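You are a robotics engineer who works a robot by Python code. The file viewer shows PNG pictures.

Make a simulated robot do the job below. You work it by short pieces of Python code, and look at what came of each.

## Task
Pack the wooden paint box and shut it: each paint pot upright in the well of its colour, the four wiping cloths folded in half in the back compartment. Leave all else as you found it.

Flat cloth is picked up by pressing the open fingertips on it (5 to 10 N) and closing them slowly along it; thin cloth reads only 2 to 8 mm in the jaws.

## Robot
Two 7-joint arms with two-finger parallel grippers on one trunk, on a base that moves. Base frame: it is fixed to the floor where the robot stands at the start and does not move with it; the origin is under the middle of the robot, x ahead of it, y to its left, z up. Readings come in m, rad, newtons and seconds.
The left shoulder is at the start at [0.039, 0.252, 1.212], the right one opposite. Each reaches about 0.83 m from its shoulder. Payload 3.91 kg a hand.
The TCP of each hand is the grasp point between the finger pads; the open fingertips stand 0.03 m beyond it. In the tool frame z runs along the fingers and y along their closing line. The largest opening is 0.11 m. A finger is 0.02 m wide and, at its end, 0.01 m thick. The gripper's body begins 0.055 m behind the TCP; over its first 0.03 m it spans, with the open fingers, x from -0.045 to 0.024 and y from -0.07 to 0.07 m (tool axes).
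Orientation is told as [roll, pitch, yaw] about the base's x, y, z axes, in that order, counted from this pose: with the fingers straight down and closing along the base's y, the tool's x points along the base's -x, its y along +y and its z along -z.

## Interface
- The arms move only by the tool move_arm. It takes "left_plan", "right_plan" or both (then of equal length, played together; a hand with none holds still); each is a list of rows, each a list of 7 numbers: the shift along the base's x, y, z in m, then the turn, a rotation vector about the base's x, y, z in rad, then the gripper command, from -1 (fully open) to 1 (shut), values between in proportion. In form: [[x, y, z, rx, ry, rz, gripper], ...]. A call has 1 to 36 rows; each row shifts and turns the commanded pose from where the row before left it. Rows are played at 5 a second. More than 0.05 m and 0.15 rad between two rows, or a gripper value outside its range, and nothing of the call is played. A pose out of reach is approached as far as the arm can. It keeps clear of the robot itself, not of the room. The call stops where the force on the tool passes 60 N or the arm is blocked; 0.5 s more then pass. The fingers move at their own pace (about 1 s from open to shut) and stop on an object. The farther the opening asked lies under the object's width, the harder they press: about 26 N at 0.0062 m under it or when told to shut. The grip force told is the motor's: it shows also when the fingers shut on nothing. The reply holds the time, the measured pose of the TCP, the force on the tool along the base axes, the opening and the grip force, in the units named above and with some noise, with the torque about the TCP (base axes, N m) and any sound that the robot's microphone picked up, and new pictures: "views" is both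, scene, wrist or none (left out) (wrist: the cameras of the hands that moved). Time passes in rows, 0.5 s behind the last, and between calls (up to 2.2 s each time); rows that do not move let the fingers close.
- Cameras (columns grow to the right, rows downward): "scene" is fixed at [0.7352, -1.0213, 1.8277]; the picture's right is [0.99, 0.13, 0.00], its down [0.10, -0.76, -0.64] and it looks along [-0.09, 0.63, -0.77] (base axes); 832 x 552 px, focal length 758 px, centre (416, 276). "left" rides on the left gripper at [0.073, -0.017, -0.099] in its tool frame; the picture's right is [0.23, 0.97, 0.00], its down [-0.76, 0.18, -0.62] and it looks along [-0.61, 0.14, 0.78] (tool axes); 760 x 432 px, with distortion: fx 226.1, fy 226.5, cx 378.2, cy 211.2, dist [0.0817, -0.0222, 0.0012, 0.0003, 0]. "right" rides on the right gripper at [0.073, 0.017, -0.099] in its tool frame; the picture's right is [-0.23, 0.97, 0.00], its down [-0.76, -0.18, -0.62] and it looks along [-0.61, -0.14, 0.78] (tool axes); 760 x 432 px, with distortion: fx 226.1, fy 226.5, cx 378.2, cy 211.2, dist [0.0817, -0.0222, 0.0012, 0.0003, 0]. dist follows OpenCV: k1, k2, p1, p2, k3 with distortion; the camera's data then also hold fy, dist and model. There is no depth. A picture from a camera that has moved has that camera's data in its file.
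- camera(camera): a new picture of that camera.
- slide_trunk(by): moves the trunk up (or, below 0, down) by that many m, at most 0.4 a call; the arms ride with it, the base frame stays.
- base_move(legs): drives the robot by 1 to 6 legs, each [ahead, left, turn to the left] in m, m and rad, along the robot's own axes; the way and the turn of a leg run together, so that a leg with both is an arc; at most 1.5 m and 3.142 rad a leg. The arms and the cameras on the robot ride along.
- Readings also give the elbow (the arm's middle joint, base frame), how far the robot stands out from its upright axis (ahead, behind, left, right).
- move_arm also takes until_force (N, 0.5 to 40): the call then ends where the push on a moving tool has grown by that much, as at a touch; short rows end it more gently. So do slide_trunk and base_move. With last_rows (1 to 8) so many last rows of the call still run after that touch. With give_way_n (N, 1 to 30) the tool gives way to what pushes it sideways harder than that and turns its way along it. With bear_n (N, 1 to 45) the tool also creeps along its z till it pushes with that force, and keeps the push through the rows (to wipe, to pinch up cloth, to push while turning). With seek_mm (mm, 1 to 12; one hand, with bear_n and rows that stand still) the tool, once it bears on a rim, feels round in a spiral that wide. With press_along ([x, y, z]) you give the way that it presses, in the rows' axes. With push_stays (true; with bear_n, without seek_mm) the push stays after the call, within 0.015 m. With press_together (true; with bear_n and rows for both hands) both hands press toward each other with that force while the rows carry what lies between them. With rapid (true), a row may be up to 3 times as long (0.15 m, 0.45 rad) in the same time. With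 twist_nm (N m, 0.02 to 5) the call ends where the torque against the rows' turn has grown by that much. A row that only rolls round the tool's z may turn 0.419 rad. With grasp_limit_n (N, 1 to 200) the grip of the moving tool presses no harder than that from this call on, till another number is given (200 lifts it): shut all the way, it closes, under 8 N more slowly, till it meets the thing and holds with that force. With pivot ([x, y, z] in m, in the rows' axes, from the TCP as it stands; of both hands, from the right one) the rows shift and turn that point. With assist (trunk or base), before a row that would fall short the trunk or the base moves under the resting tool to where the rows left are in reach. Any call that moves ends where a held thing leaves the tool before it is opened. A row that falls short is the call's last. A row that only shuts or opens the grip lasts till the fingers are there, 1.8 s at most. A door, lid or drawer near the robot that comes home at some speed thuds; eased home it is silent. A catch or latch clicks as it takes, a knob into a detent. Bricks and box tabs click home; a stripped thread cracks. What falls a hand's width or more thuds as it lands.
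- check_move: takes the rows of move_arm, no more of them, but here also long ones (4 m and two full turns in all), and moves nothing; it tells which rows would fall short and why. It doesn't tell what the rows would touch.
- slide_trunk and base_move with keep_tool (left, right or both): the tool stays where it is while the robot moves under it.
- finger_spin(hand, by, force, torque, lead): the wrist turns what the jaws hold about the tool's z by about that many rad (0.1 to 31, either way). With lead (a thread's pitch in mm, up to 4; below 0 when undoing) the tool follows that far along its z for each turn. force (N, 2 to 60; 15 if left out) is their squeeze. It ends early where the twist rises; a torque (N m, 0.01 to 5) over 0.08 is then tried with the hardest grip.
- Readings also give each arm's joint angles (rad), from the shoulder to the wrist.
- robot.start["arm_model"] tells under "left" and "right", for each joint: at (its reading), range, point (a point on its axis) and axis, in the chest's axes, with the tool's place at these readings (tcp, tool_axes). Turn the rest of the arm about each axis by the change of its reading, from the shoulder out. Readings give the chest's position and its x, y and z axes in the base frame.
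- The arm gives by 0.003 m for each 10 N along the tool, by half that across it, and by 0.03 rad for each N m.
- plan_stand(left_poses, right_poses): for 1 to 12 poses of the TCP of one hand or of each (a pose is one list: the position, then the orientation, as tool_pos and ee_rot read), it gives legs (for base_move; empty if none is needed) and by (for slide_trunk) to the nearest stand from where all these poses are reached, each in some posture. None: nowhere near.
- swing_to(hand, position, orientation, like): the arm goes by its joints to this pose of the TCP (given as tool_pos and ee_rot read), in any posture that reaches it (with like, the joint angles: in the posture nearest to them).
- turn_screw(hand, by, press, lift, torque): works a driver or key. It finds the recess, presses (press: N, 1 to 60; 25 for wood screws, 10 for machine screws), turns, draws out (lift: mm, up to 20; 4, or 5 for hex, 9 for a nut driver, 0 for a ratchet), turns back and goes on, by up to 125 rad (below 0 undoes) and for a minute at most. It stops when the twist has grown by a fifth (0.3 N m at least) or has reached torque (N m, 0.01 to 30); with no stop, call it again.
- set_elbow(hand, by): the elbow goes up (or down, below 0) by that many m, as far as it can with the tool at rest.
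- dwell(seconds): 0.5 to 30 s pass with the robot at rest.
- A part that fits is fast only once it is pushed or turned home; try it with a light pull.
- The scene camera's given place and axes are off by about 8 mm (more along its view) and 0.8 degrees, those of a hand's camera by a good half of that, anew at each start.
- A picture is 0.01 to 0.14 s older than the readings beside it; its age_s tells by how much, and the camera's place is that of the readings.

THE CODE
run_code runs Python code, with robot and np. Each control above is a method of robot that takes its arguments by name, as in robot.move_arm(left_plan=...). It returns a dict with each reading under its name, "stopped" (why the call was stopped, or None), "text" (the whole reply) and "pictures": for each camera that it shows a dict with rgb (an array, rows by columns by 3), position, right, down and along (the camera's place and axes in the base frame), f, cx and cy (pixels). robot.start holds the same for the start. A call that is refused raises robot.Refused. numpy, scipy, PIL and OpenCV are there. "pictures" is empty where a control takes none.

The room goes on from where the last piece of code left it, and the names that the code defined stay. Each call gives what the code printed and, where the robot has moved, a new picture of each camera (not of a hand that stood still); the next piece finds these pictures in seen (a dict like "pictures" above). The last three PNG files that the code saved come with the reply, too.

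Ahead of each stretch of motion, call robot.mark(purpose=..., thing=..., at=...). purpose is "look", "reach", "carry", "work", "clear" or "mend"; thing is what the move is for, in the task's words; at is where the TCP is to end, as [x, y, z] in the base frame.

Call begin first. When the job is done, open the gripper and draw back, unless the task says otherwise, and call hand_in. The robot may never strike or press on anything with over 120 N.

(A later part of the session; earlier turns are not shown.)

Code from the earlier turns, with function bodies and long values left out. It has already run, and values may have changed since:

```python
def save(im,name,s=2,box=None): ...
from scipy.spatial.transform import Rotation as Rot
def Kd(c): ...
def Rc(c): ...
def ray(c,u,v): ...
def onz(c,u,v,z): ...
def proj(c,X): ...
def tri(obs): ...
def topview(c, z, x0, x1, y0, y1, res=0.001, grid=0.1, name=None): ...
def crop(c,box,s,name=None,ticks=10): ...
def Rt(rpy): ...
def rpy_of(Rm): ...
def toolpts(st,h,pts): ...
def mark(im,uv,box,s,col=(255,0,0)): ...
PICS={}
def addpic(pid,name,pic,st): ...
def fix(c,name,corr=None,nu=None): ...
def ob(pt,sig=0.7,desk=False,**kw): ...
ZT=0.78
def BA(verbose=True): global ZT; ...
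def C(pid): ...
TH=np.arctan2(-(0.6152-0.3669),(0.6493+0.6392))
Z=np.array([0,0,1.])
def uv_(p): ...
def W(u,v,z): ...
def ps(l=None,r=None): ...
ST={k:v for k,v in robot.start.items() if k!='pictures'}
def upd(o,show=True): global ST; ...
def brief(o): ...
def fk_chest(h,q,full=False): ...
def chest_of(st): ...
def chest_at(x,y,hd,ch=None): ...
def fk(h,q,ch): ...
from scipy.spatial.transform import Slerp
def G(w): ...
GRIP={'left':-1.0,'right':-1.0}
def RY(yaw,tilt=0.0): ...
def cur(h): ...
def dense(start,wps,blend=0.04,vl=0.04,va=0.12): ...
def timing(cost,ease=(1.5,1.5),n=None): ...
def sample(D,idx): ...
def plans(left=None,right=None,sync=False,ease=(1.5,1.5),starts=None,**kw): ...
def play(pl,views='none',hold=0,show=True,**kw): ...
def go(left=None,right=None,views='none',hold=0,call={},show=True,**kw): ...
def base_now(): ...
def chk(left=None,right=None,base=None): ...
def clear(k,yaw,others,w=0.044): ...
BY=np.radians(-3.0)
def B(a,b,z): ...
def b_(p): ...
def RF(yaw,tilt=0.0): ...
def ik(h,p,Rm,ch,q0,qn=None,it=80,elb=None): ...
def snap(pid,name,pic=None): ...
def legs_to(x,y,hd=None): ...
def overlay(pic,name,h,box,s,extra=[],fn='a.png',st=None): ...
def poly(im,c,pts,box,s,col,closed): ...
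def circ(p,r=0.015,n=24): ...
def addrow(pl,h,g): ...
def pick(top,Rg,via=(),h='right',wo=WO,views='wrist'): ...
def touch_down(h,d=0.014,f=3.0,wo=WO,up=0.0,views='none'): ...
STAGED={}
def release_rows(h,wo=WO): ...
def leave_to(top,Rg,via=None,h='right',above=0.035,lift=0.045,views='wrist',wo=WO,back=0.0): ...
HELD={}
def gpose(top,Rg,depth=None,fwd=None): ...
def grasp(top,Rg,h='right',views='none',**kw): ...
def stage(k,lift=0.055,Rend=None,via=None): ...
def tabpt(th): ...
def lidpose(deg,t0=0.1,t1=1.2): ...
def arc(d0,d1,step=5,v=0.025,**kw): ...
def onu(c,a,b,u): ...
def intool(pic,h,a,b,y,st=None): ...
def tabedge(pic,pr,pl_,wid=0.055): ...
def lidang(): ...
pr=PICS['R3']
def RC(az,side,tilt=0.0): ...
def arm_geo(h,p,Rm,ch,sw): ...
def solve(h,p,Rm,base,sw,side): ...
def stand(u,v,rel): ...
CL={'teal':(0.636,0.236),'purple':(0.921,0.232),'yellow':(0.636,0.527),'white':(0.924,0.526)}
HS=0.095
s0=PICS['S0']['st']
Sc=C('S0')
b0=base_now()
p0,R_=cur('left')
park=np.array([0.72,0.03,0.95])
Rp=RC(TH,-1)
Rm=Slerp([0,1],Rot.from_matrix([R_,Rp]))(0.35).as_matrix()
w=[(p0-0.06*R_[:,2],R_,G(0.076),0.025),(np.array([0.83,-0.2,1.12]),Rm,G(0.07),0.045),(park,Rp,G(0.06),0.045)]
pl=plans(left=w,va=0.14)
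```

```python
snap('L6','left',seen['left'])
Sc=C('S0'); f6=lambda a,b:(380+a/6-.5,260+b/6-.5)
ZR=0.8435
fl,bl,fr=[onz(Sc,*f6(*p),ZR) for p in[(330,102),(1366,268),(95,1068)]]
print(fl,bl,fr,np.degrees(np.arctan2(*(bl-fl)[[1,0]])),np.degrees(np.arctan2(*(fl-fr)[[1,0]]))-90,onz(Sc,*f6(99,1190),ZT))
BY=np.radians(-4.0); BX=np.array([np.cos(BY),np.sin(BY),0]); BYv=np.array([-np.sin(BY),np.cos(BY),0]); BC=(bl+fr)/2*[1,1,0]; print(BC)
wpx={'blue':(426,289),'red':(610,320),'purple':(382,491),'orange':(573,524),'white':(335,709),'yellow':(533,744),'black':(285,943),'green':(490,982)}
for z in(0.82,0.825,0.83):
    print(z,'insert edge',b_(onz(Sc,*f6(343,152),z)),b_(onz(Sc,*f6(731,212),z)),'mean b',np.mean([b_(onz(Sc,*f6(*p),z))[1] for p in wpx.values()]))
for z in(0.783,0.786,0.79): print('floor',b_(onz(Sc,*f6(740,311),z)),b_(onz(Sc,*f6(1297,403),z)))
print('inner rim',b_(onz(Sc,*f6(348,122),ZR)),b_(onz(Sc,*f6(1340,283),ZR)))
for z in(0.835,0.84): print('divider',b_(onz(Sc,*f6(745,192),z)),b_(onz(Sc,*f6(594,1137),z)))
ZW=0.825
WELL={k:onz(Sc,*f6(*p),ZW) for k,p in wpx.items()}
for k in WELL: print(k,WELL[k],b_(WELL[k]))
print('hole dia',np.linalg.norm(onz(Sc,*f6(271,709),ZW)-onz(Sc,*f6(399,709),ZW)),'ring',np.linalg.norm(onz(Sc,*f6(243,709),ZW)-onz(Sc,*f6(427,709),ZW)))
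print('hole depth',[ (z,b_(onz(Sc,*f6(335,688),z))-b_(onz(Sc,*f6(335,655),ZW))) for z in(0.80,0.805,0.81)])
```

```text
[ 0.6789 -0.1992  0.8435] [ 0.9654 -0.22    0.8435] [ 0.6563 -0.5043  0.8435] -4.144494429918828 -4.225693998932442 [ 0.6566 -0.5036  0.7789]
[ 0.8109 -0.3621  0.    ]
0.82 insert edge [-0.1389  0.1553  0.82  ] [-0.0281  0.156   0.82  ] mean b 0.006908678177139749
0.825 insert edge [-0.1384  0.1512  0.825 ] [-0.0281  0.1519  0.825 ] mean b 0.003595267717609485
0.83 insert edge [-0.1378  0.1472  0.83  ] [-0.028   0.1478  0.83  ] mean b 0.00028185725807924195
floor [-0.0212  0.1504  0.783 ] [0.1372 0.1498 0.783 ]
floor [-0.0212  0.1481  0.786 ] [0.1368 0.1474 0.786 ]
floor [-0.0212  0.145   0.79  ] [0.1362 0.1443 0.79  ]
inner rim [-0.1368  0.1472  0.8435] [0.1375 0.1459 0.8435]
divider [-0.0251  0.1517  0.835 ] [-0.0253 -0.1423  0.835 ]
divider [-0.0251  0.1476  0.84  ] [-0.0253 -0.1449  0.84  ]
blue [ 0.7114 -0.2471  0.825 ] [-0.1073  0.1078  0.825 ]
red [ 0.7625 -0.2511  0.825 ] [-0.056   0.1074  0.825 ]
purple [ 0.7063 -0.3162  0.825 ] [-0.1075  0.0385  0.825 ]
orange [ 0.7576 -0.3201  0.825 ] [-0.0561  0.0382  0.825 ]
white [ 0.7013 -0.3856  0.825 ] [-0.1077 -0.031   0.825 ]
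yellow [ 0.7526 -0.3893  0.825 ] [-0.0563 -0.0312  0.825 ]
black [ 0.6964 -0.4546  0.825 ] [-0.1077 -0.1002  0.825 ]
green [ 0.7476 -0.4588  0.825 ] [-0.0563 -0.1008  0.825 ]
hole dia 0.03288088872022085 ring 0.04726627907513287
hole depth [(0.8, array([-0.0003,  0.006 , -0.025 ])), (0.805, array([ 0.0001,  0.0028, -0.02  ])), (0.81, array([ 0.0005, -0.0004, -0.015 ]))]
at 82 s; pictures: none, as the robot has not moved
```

```python
BY=np.radians(-4.2); BX=np.array([np.cos(BY),np.sin(BY),0]); BYv=np.array([-np.sin(BY),np.cos(BY),0])
ZW=0.830; WELL={k:onz(Sc,*f6(*p),ZW) for k,p in wpx.items()}
PH=0.041; RW=RF(0.1,0)
def over_well(k,Rg,via=(),clear=0.014,lift=None,views='wrist',corr=np.zeros(3)):
    g=GRIP['right']; p0,R_=cur('right'); off=Rg@HELD['right']; tgt=WELL[k]+corr+[0,0,PH]-off
    w=[]
    if lift: w.append((p0+[0,0,lift],R_,g,0.03))
    for a,b in via: w.append((B(a,b,0.872+PH)-off,Rg,g,0.04))
    w+=[(tgt+[0,0,0.042],Rg,g,0.04),(tgt+[0,0,clear],Rg,g,0.015)]
    t=chk(right=w+[(tgt-[0,0,0.02],Rg,g)])
    if 'every row' not in t: print(t); return
    robot.mark(purpose='carry',thing=k+' paint pot',at=(tgt-[0,0,0.018]).tolist())
    nb=len(w)-1; bl=[0.03]*(nb-1)+[0.014]
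    return go(right=w,blend=bl,views=views,hold=1)
o=over_well('purple',RW,via=[(0.02,-0.21)])
pic=snap('R8','right')
p,R_=cur('right'); top=p+R_@HELD['right']
overlay(pic,'right','right',(200,20,560,270),4.4,[circ(WELL[k],0.0236) for k in WELL]+[circ(top),circ(top-[0,0,PH])]);
```

```text
t 85.1 stopped None
  left [0.719, 0.0299, 0.95] [0.005, -0.009, 1.381] F [-0.2, 0.0, 0.1] open 0.0621 0.1 q [2.243, 1.208, -1.627, 2.292, -1.468, 1.613, -0.674] el [0.5511, 0.2858, 1.127]
  right [0.7058, -0.3198, 0.9014] [-0.002, 0.0, -3.04] F [-0.1, 0.0, -0.4] open 0.0286 26.0 q [1.946, 0.422, -1.48, 2.14, -1.66, 1.665, 1.606] el [0.718, -0.6281, 1.0641]
   ["right joints allow a turn about the tool's z of: [1.396, -4.538]"]
at 85 s; pictures: scene, right, a.png
```

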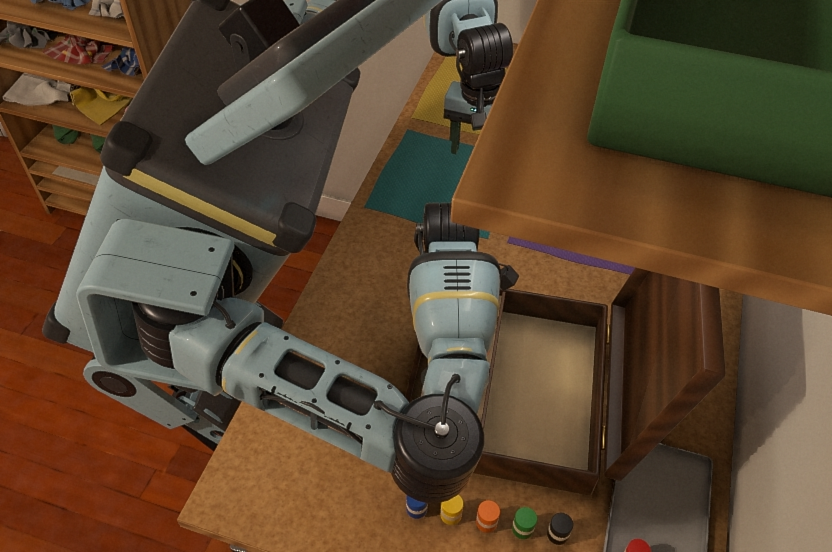

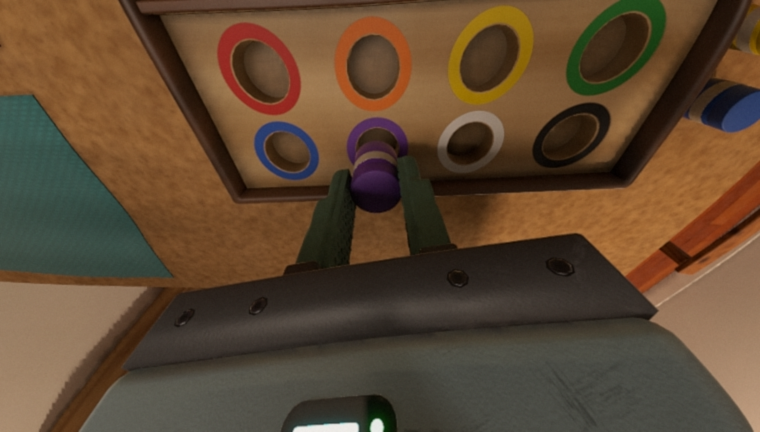

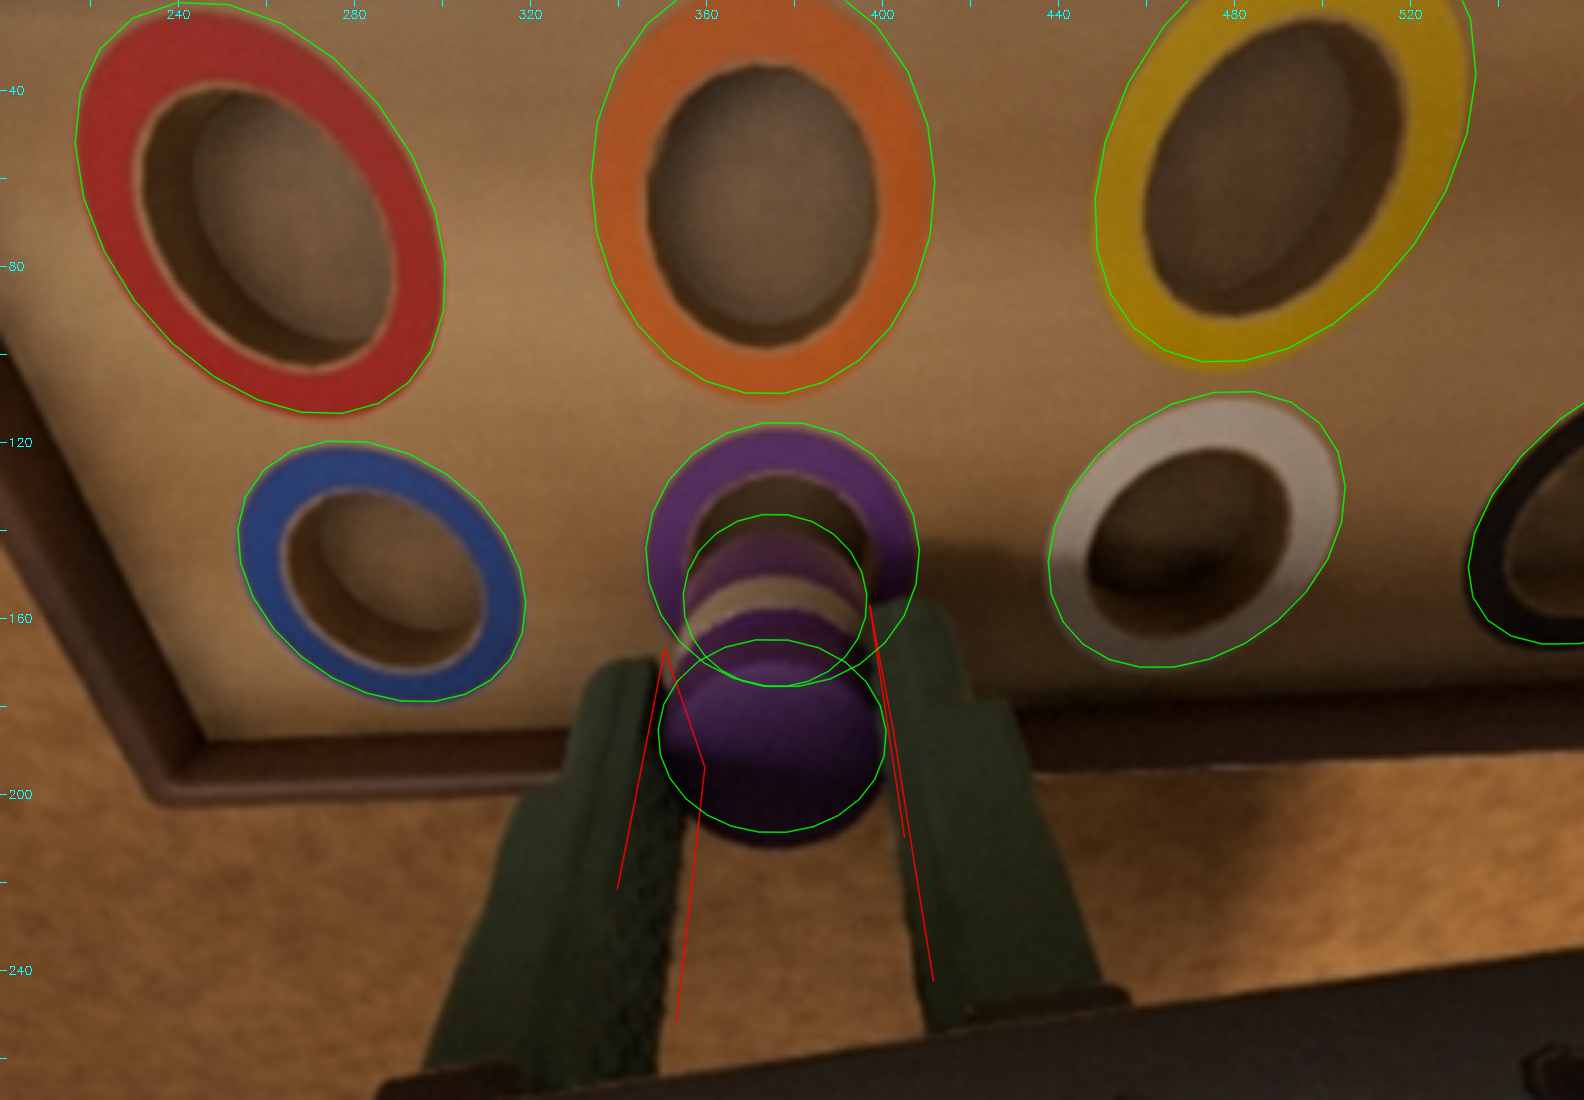

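```python
def insert(dx,dy,d=0.040,f=3.0):
    g=GRIP['right']; rows=[[dx*0.6,dy*0.6,-0.002,0,0,0,g],[dx*0.4,dy*0.4,-0.003,0,0,0,g]]
    n=int(np.ceil((d-0.005)/0.005)); rows+=[[0,0,-(d-0.005)/n,0,0,0,g]]*n
    z0=cur('right')[0][2]; o=play({'right':rows},'wrist',until_force=f)
    p,R_=cur('right'); print('went',z0-p[2],'pot bottom at',(p+R_@HELD['right'])[2]-PH,o['right_moment']); return o
o=insert(0.0018,0.0002)
crop(o['pictures']['right'],(280,80,480,240),6,'a.png',20);
```

```text
t 87.7 stopped stopped in row 10 (right hand): the force on the tool changed by as much as was asked; the commanded pose now lies on the row's line, as far along as the tool got
  left [0.719, 0.0299, 0.95] [0.005, -0.009, 1.381] F [-0.1, -0.1, 0.3] open 0.0621 0.0 q [2.243, 1.208, -1.627, 2.292, -1.468, 1.613, -0.674] el [0.5511, 0.2858, 1.127]
  right [0.7077, -0.3203, 0.869] [-0.002, 0.002, -3.04] F [0.2, -0.2, 0.8] open 0.0286 26.1 q [1.89, 0.426, -1.529, 2.126, -1.742, 1.628, 1.587] el [0.7139, -0.6288, 1.0462]
   ["right joints allow a turn about the tool's z of: [1.396, -4.538]", "stopped in row 10 (right hand): the force on the tool changed by as much as was asked; the commanded pose now lies on the row's line, as far along as the tool got"]
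went 0.032399999999999984 pot bottom at 0.8112026815063875 [0.02, -0.01, 0.0]
at 88 s; pictures: scene, right, a.png
```

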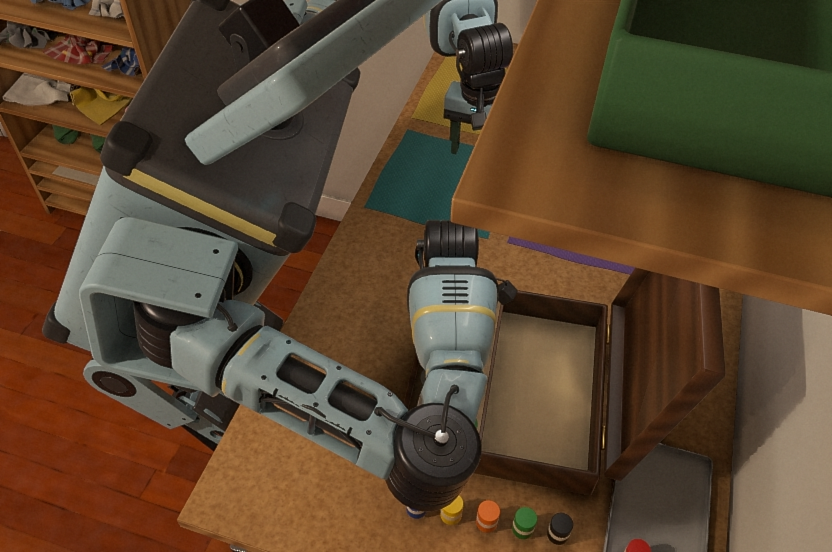

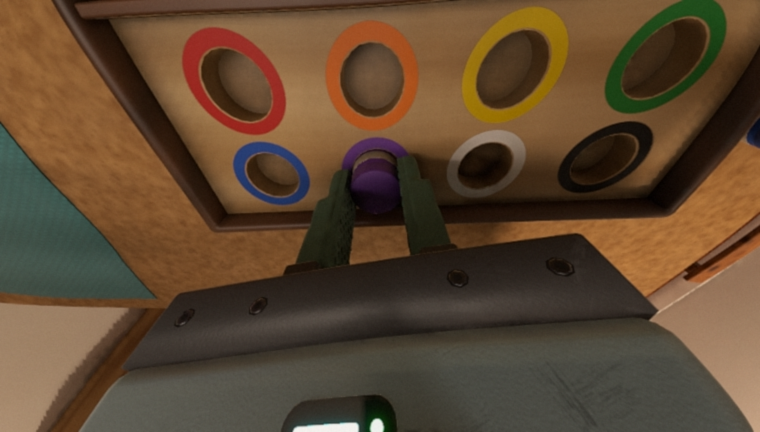

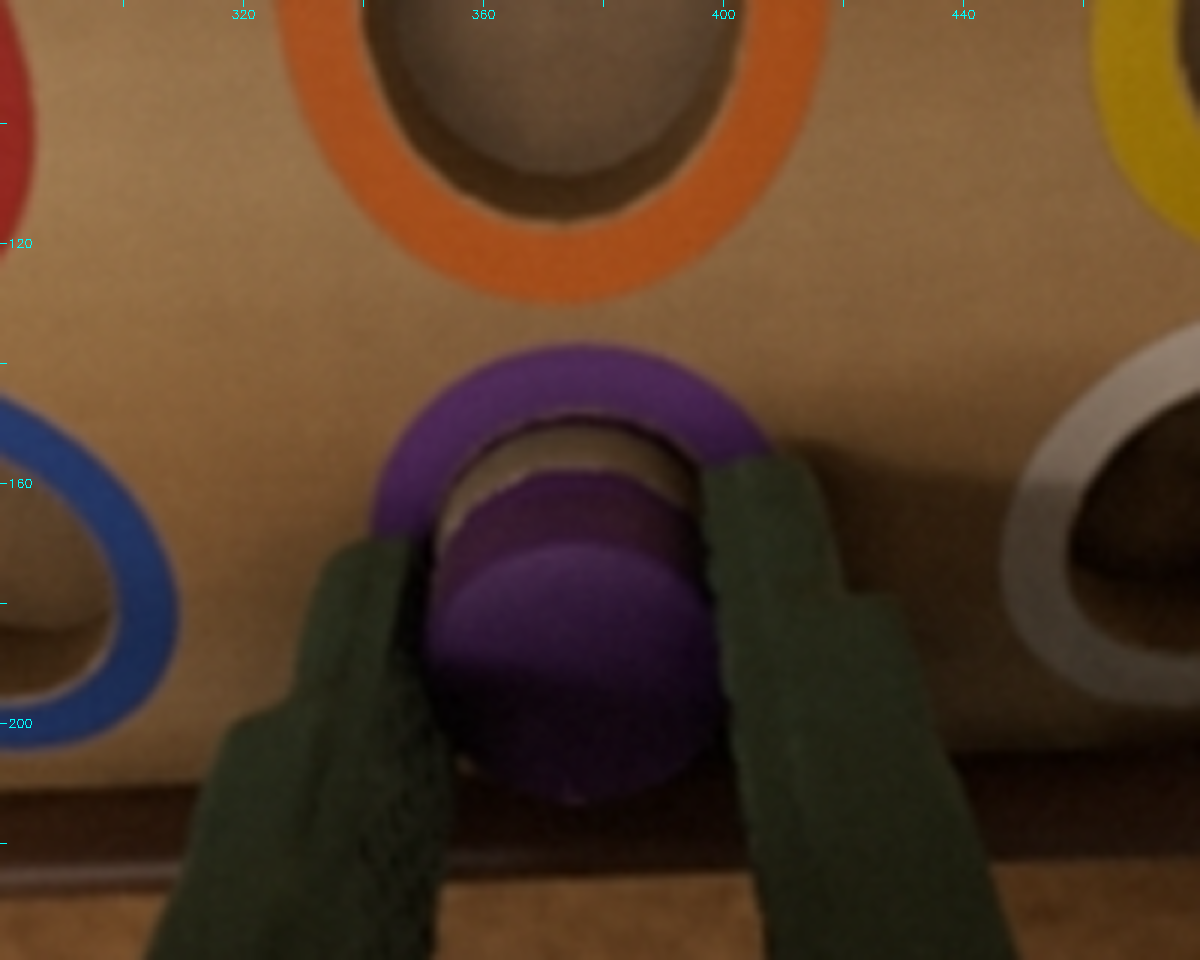

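```python
sc=seen['scene']; im=crop(sc,(390,480,600,552),7,'b.png')
TOPZ=0.819
for k in STAGED: print(k,STAGED[k],proj(Sc,STAGED[k]+[0,0,0.0015]))
def fetch(top,Rg,via,lift=0.04,wo=0.044,above=0.045,**kw):
    "release, go to the next pot and grip it in one stroke"
    h='right'; p0,R_=cur(h); pg=gpose(top,Rg,depth=0.013,fwd=0); GR=G(wo)
    w=[(p0+[0,0,lift],R_,GR,0.03)]+[(v,Rv if Rv is not None else Rg,GR,0.045) for v,Rv in via]+[(pg+[0,0,above],Rg,GR,0.04),(pg,Rg,GR,0.015)]
    t=chk(right=w)
    if 'every row' not in t: print(t); return False
    GRIP[h]=GR; pl=plans(right=w,blend=[0.02]+[0.03]*len(via)+[0.016]); pl[h]=np.vstack([release_rows(h,wo),pl[h]]); pl=addrow(pl,h,G(0.018))
    o=play(pl,'none',show=False); ok=(not o['stopped']) and 0.026<o[h+'_opening']<0.032
    p,R_=cur(h); HELD[h]=R_.T@(np.array(top)-p); HELD[h][1]=-0.0013
    print('grasp',ok,o[h+'_opening'],o[h+'_grasp_force'],o[h+'_force'],o['stopped'],HELD[h]); return ok
def show_well(pic=None,fn='a.png'):
    pic=pic or robot.camera(camera='right')['pictures']['right']
    p,R_=cur('right'); top=p+R_@HELD['right']
    pc=dict(pic); pc['rgb']=(255*(pic['rgb']/255.)**0.7).astype(np.uint8)
    overlay(pc,'right',None,(250,40,510,230),6,[circ(WELL[k],0.0236,48) for k in WELL]+[circ(top,0.015,48),circ(top-[0,0,PH],0.015,48)],fn=fn)
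def stg(k): return np.array([STAGED[k][0]-0.002,STAGED[k][1],TOPZ])
def from_stage(k):
    top=stg(k); a,b,_=b_(top)
    robot.mark(purpose='reach',thing=k+' paint pot',at=gpose(top,RW,depth=0.013,fwd=0).tolist())
    if fetch(top,RW,via=[(B(a,-0.17,0.912),None)]):
        return over_well(k,RW,lift=0.085)
o=from_stage('blue'); show_well()
```

```text
blue [ 0.6975 -0.5793  0.8174] [[417.2324 498.0961]]
yellow [ 0.7467 -0.582   0.8165] [[452.3673 504.657 ]]
orange [ 0.7972 -0.5842  0.8172] [[488.9381 510.5239]]
green [ 0.8476 -0.5871  0.8175] [[525.7856 517.1422]]
black [ 0.8966 -0.5889  0.8177] [[561.9726 522.8918]]
grasp True 0.0284 26.2 [-0.1, -0.3, 0.0] None [-0.0006 -0.0013  0.0169]
t 94.6 stopped None
  left [0.7191, 0.03, 0.95] [0.005, -0.007, 1.381] F [-0.2, 0.1, 0.3] open 0.0621 0.0 q [2.244, 1.208, -1.625, 2.292, -1.464, 1.614, -0.674] el [0.5512, 0.286, 1.1259]
  right [0.7118, -0.2519, 0.9018] [0.0, 0.002, -3.04] F [-0.2, 0.0, -0.3] open 0.0284 25.7 q [1.965, 0.211, -1.497, 1.963, -1.662, 1.66, 1.642] el [0.734, -0.5592, 1.067]
   ["right joints allow a turn about the tool's z of: [1.396, -4.538]"]
at 95 s; pictures: scene, right, b.png, a.png
```

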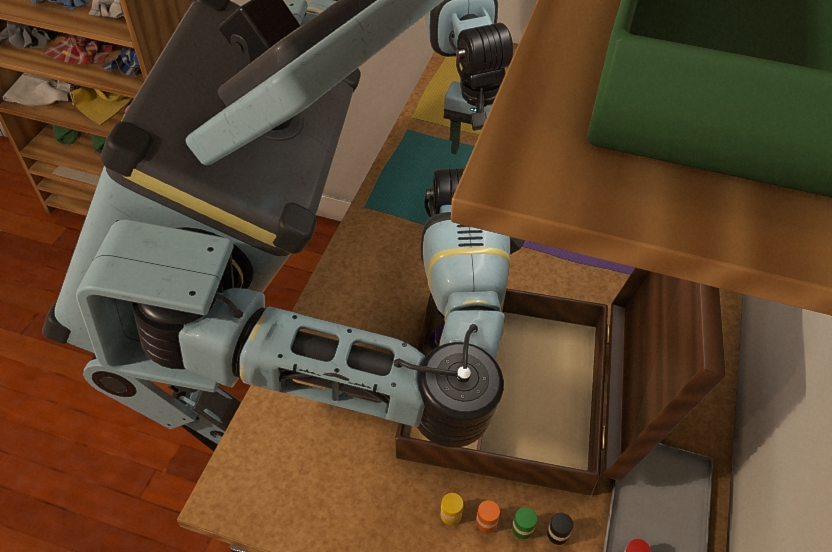

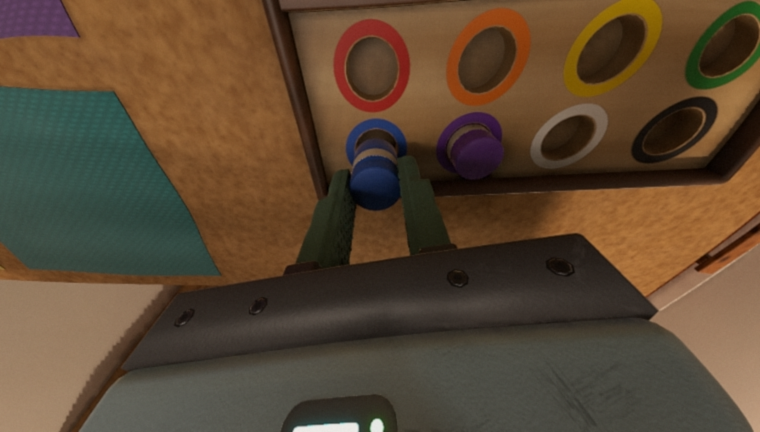

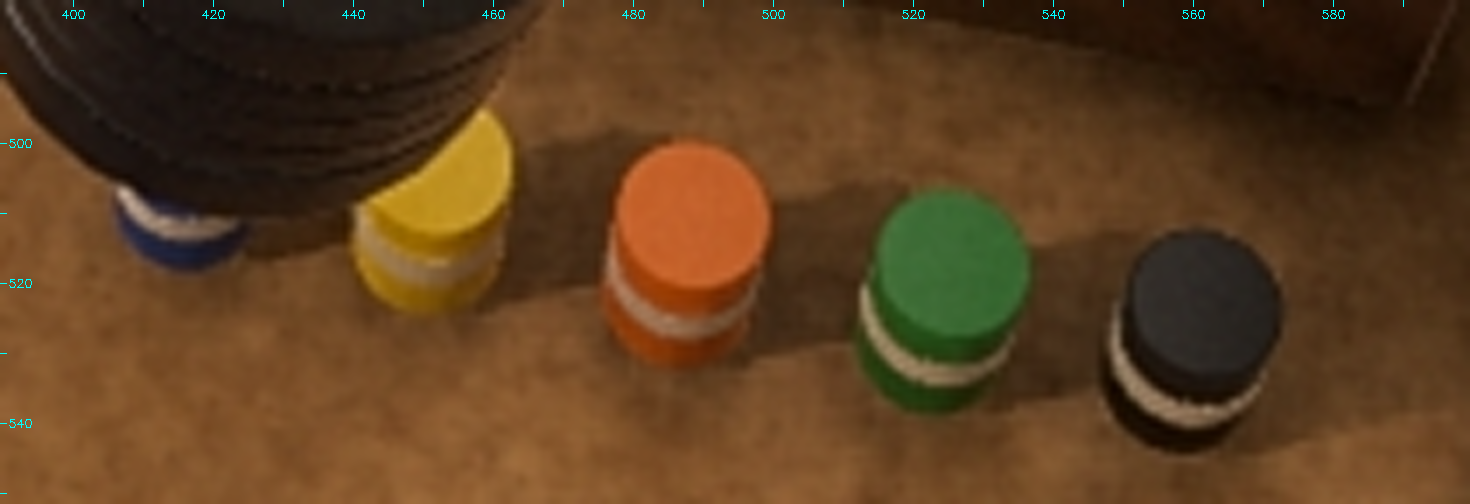

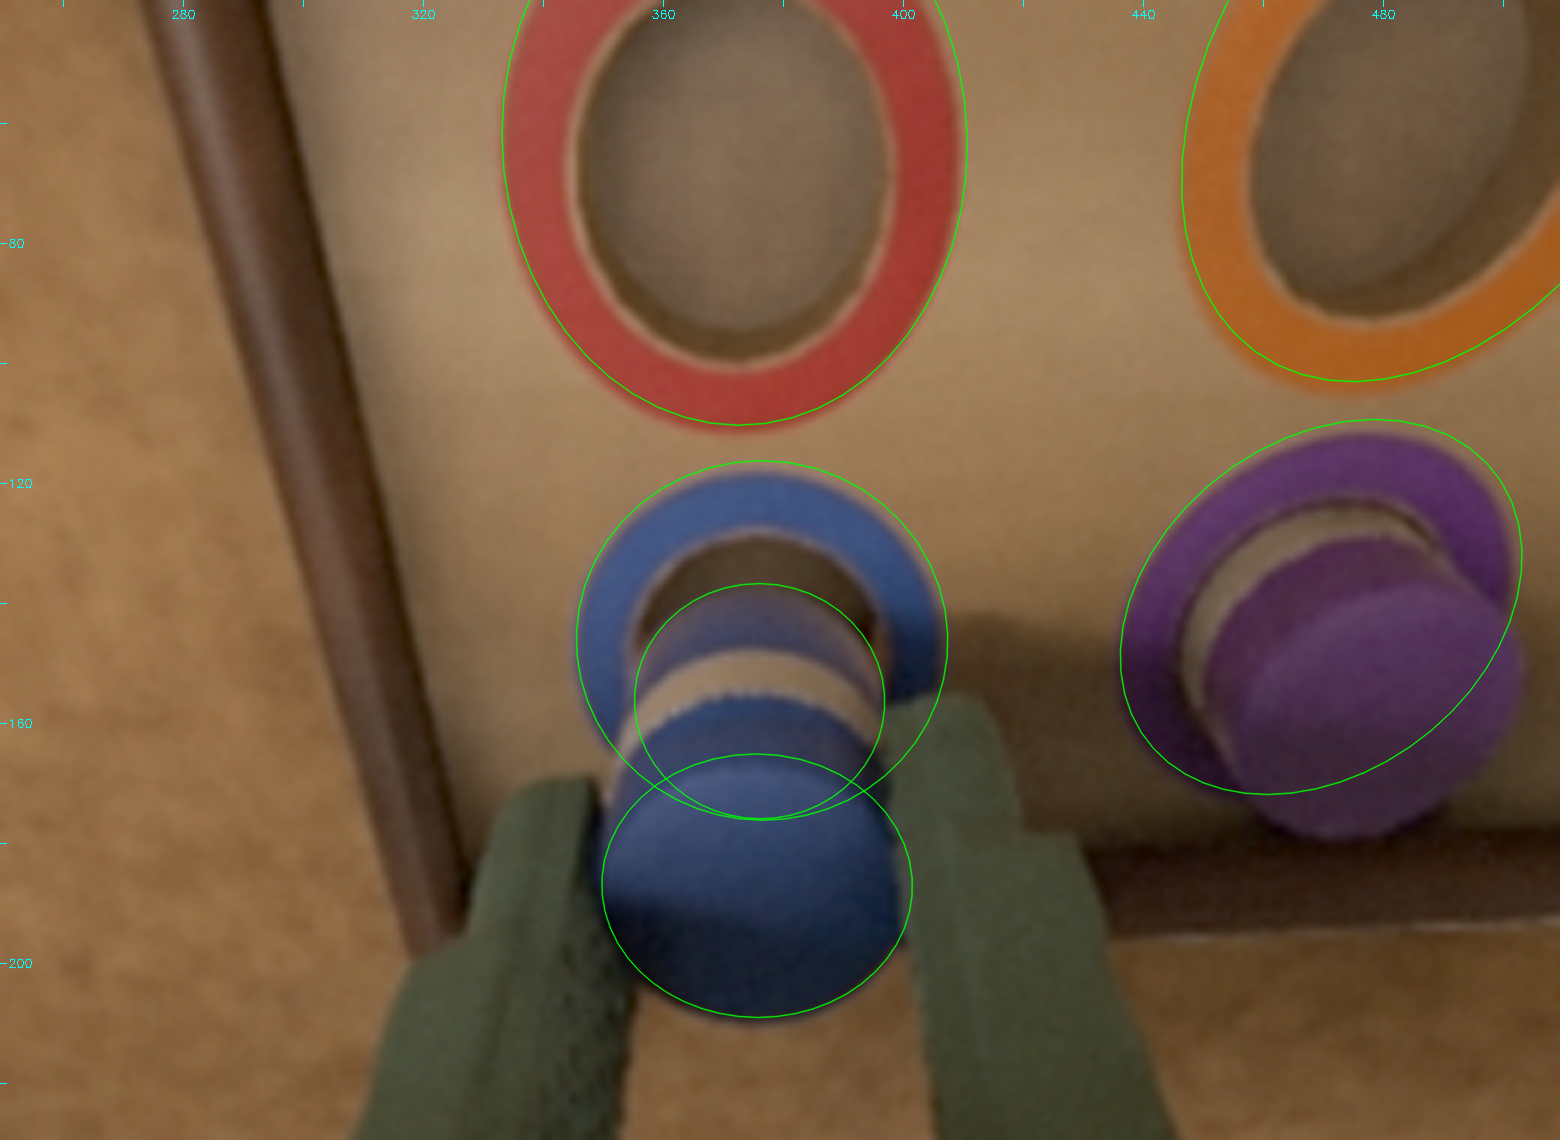

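```python
def seated(): p,R_=cur('right'); return (p+R_@HELD['right'])[2]-PH<0.8165
o=insert(-0.0002,-0.0002)
if seated():
    o=from_stage('yellow'); show_well()
```

```text
t 97.2 stopped stopped in row 10 (right hand): the force on the tool changed by as much as was asked; the commanded pose now lies on the row's line, as far along as the tool got
  left [0.719, 0.0298, 0.9499] [0.005, -0.009, 1.381] F [-0.2, 0.0, 0.1] open 0.0621 0.2 q [2.244, 1.208, -1.625, 2.292, -1.464, 1.614, -0.674] el [0.5512, 0.286, 1.1259]
  right [0.7118, -0.2517, 0.8695] [0.0, 0.002, -3.042] F [0.1, 0.1, 0.6] open 0.0284 26.2 q [1.913, 0.213, -1.546, 1.953, -1.731, 1.621, 1.632] el [0.7319, -0.5602, 1.049]
   ["right joints allow a turn about the tool's z of: [1.396, -4.538]", "stopped in row 10 (right hand): the force on the tool changed by as much as was asked; the commanded pose now lies on the row's line, as far along as the tool got"]
went 0.032299999999999995 pot bottom at 0.8116008785160213 [0.01, -0.03, 0.0]
grasp True 0.0286 25.6 [0.0, -0.1, 0.0] None [ 0.0002 -0.0013  0.017 ]
t 104.0 stopped None
  left [0.7192, 0.0298, 0.95] [0.005, -0.009, 1.381] F [-0.1, -0.1, 0.3] open 0.0621 0.0 q [2.246, 1.208, -1.625, 2.292, -1.464, 1.614, -0.674] el [0.5512, 0.286, 1.1259]
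  right [0.7522, -0.3933, 0.9017] [0.002, -0.003, -3.042] F [0.1, -0.1, -0.1] open 0.0286 26.0 q [1.95, 0.641, -1.459, 2.103, -1.646, 1.655, 1.353] el [0.687, -0.694, 1.0688]
   ["right joints allow a turn about the tool's z of: [1.571, -4.363]"]
at 104 s; pictures: scene, right, a.png
```

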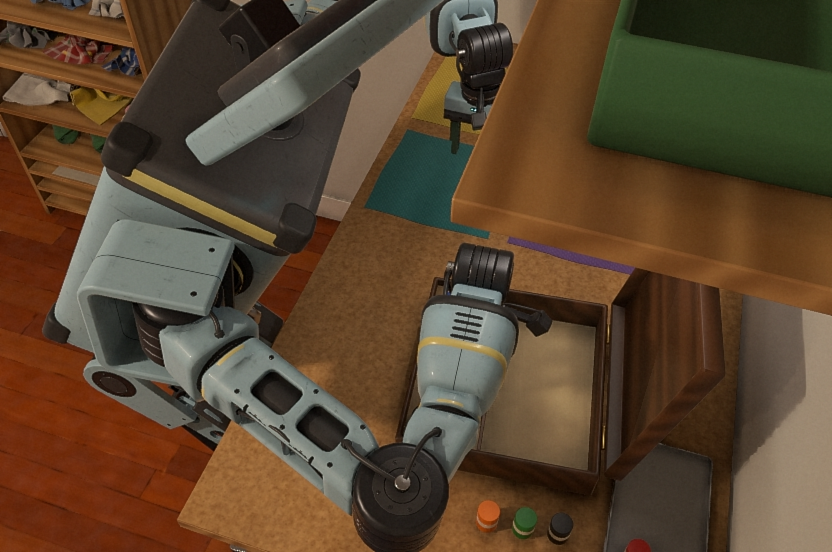

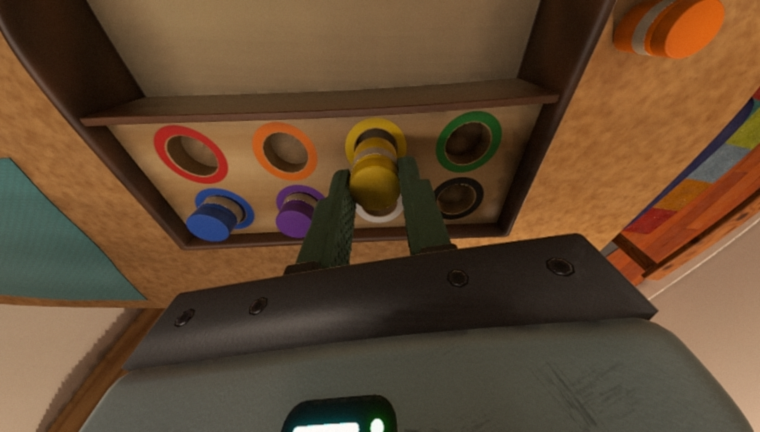

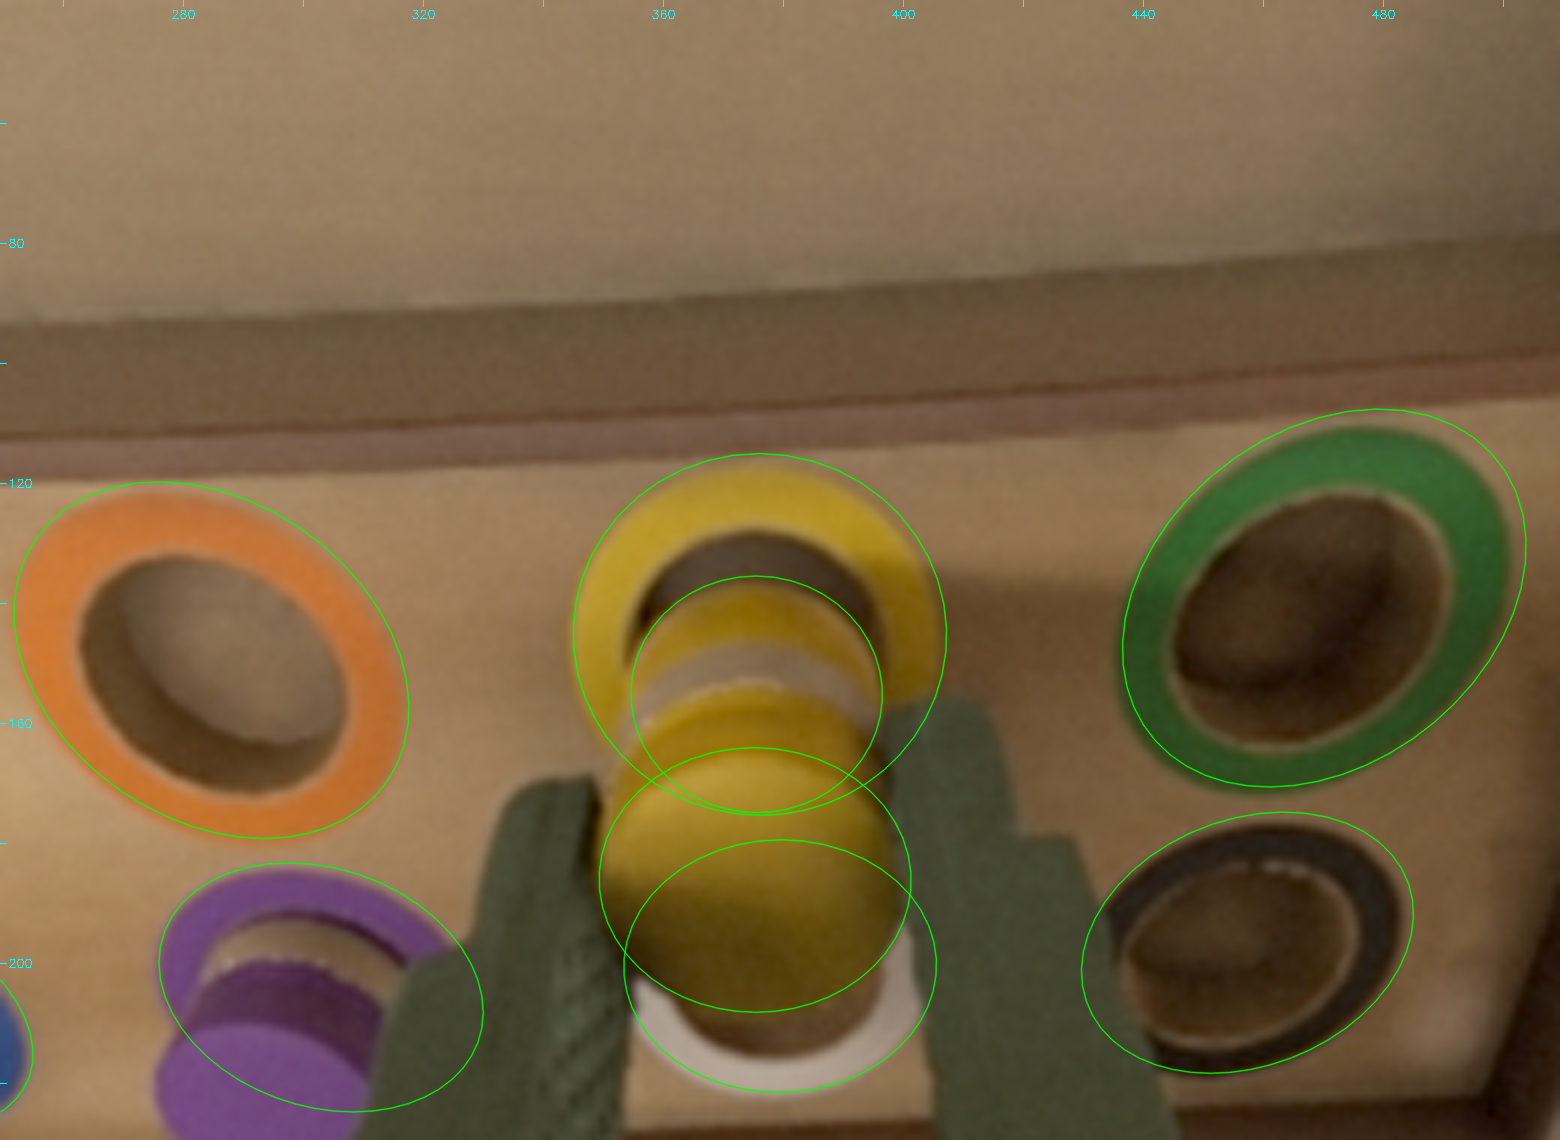

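```python
o=insert(-0.0005,0.0)
if seated():
    o=from_stage('orange'); show_well()
```

```text
t 106.5 stopped stopped in row 10 (right hand): the force on the tool changed by as much as was asked; the commanded pose now lies on the row's line, as far along as the tool got
  left [0.719, 0.0298, 0.9499] [0.005, -0.009, 1.381] F [-0.1, 0.1, 0.3] open 0.0621 0.2 q [2.246, 1.208, -1.625, 2.292, -1.464, 1.616, -0.674] el [0.5512, 0.286, 1.1259]
  right [0.7515, -0.3938, 0.8697] [0.003, -0.003, -3.042] F [0.3, -0.1, 0.3] open 0.0286 26.4 q [1.89, 0.642, -1.496, 2.096, -1.723, 1.614, 1.344] el [0.6841, -0.6943, 1.052]
   ["right joints allow a turn about the tool's z of: [1.745, -4.363]", "stopped in row 10 (right hand): the force on the tool changed by as much as was asked; the commanded pose now lies on the row's line, as far along as the tool got"]
went 0.03199999999999992 pot bottom at 0.8116956347797171 [0.02, -0.01, 0.0]
grasp True 0.0284 26.1 [0.0, -0.6, 0.4] None [-0.0007 -0.0013  0.0172]
t 113.0 stopped None
  left [0.7192, 0.0298, 0.9499] [0.005, -0.009, 1.381] F [-0.1, 0.2, 0.5] open 0.0621 0.1 q [2.246, 1.208, -1.625, 2.292, -1.464, 1.616, -0.674] el [0.5511, 0.2859, 1.1262]
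  right [0.7583, -0.3243, 0.902] [-0.003, -0.002, -3.042] F [-0.3, 0.0, -0.2] open 0.0284 25.6 q [1.962, 0.429, -1.475, 1.974, -1.653, 1.651, 1.435] el [0.7179, -0.6301, 1.069]
   ["right joints allow a turn about the tool's z of: [1.571, -4.363]"]
at 113 s; pictures: scene, right, a.png
```

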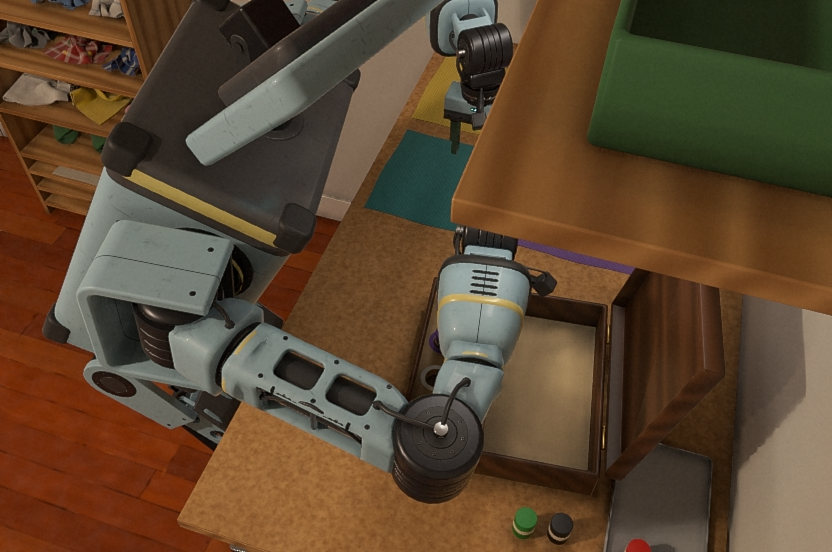

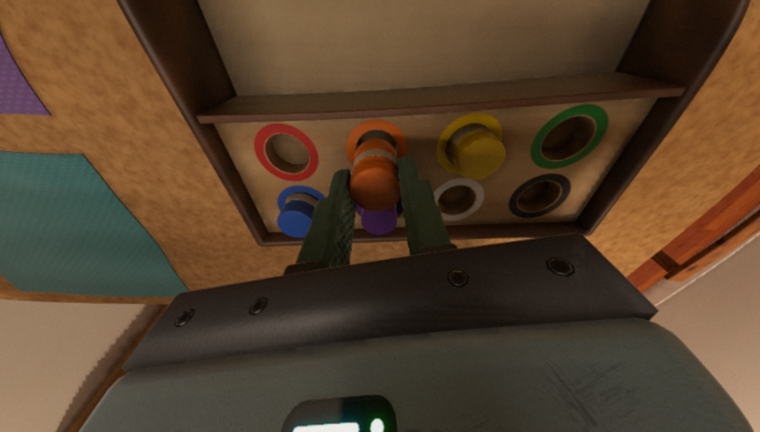

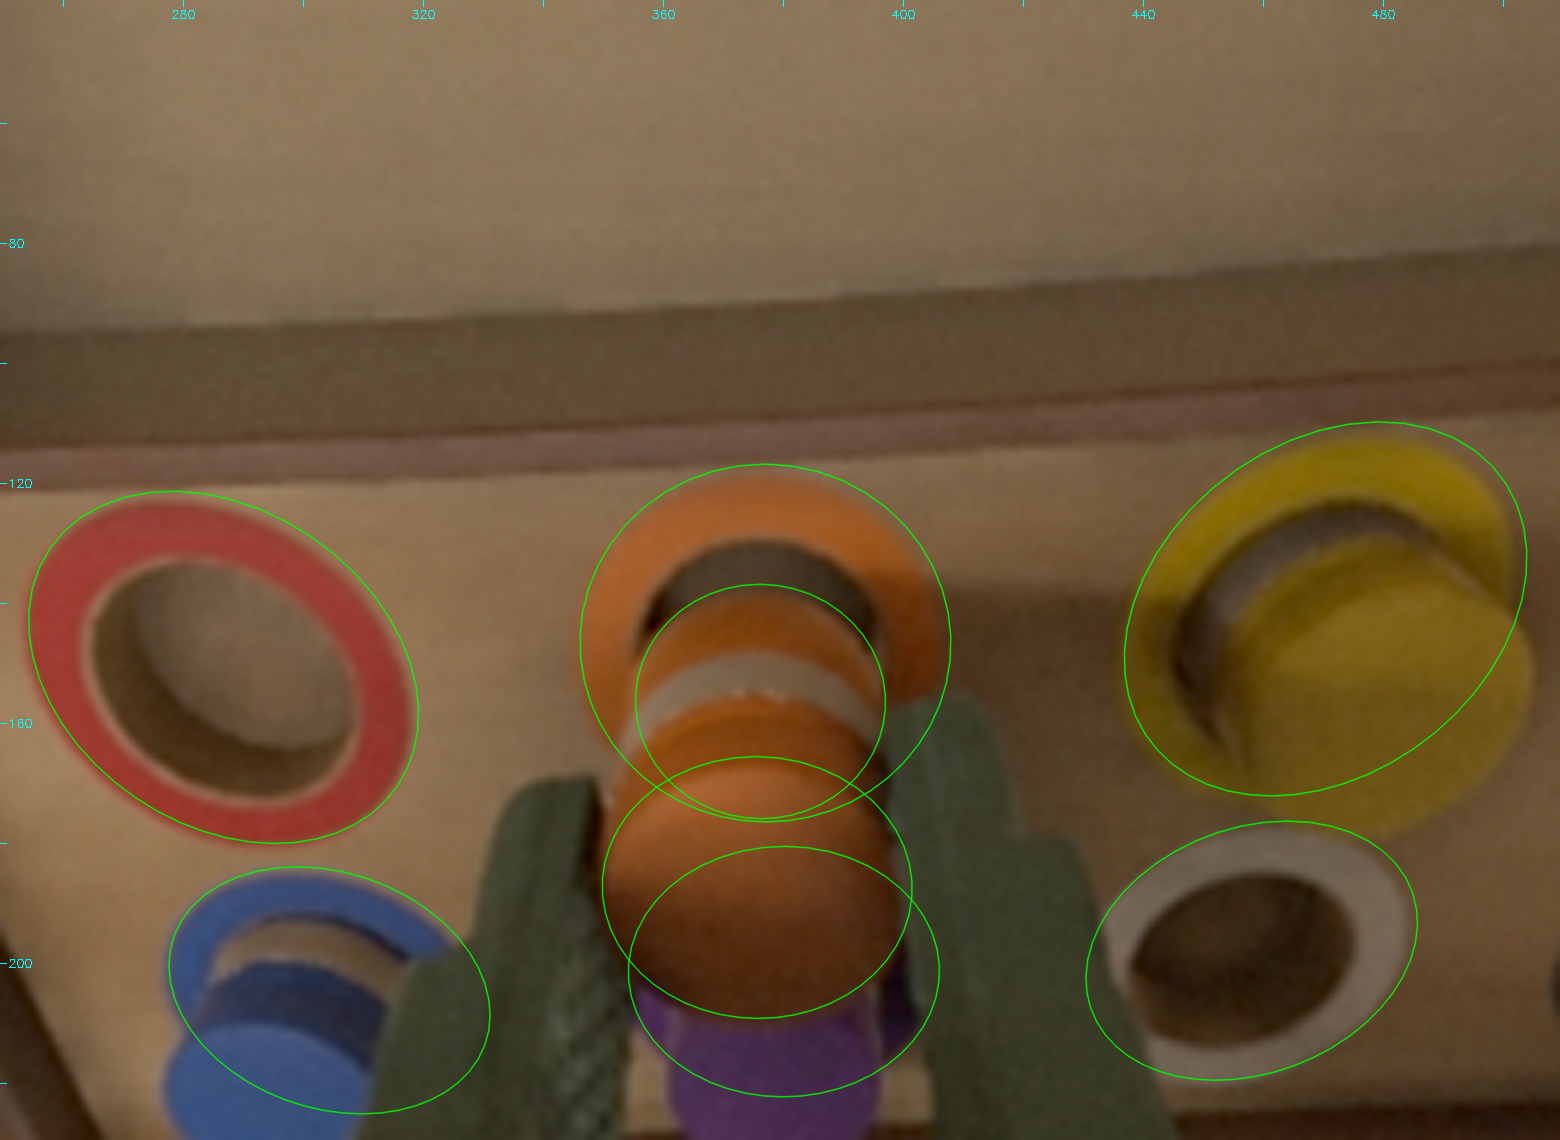

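```python
def from_stage(k):
    top=stg(k); a,b,_=b_(top)
    robot.mark(purpose='reach',thing=k+' paint pot',at=gpose(top,RW,depth=0.013,fwd=0).tolist())
    via=[(B(0.02,-0.175,0.912),None)] if a<0.07 else [(B(0.03,-0.205,0.91),None)]
    if fetch(top,RW,via=via):
        return over_well(k,RW,lift=0.085,via=[(0.02,-0.205)] if a>0.07 else ())
o=insert(-0.0002,0.0001)
if seated():
    o=from_stage('green'); show_well()
```

```text
t 114.9 stopped stopped in row 7 (right hand): the force on the tool changed by as much as was asked; the commanded pose now lies on the row's line, as far along as the tool got
  left [0.7191, 0.0298, 0.95] [0.005, -0.009, 1.381] F [0.0, 0.3, 0.4] open 0.0621 0.1 q [2.246, 1.208, -1.625, 2.292, -1.464, 1.616, -0.674] el [0.5511, 0.2859, 1.1262]
  right [0.7579, -0.3246, 0.8834] [-0.003, -0.003, -3.042] F [-0.9, -0.2, -0.7] open 0.0284 25.6 q [1.93, 0.431, -1.497, 1.97, -1.691, 1.63, 1.429] el [0.7159, -0.631, 1.058]
   ["right joints allow a turn about the tool's z of: [1.571, -4.363]", "stopped in row 7 (right hand): the force on the tool changed by as much as was asked; the commanded pose now lies on the row's line, as far along as the tool got"]
went 0.01860000000000006 pot bottom at 0.8252061734745908 [0.04, 0.04, 0.0]
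at 115 s; pictures: scene, right
```

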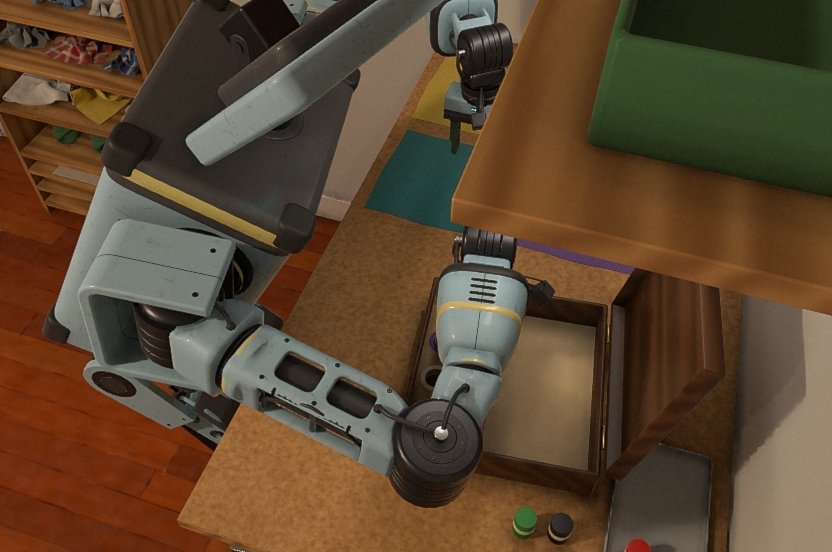

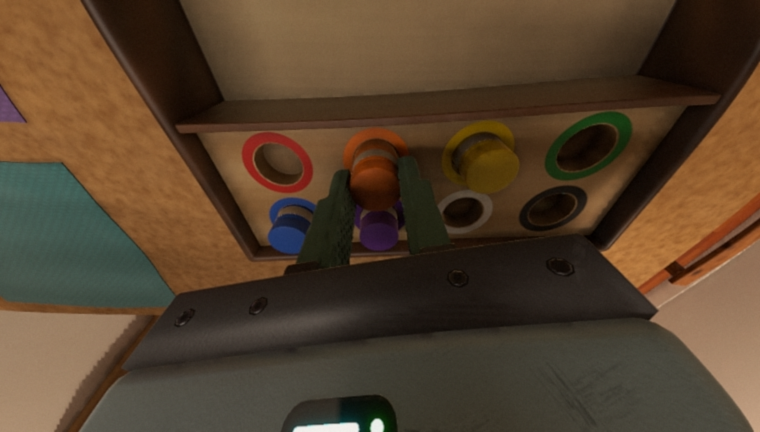

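```python
o=insert(-0.0008,0.0,d=0.02)
if seated():
    o=from_stage('green'); show_well()
```

```text
t 116.6 stopped stopped in row 5 (right hand): the force on the tool changed by as much as was asked; the commanded pose now lies on the row's line, as far along as the tool got
  left [0.719, 0.0298, 0.9499] [0.005, -0.009, 1.381] F [0.0, 0.2, 0.4] open 0.0621 0.1 q [2.246, 1.208, -1.625, 2.292, -1.464, 1.616, -0.674] el [0.5511, 0.2859, 1.1262]
  right [0.757, -0.3245, 0.8696] [-0.003, -0.002, -3.042] F [0.1, 0.1, 0.6] open 0.0284 25.8 q [1.908, 0.431, -1.515, 1.969, -1.724, 1.613, 1.428] el [0.7151, -0.6309, 1.0502]
   ["right joints allow a turn about the tool's z of: [1.571, -4.363]", "stopped in row 5 (right hand): the force on the tool changed by as much as was asked; the commanded pose now lies on the row's line, as far along as the tool got"]
went 0.013799999999999923 pot bottom at 0.8114054242529395 [-0.01, -0.04, 0.0]
grasp True 0.0286 26.2 [-0.2, -0.1, 0.0] None [-0.0002 -0.0013  0.0164]
t 122.9 stopped None
  left [0.7192, 0.0298, 0.95] [0.005, -0.009, 1.381] F [-0.1, 0.1, 0.2] open 0.0621 0.0 q [2.248, 1.208, -1.623, 2.292, -1.463, 1.618, -0.674] el [0.551, 0.2859, 1.125]
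  right [0.7475, -0.4625, 0.9016] [0.002, -0.002, -3.042] F [0.0, -0.1, -0.4] open 0.0286 26.0 q [1.937, 0.86, -1.44, 2.189, -1.639, 1.644, 1.218] el [0.6421, -0.751, 1.072]
   ["right joints allow a turn about the tool's z of: [1.745, -4.189]"]
at 123 s; pictures: scene, right, a.png
```

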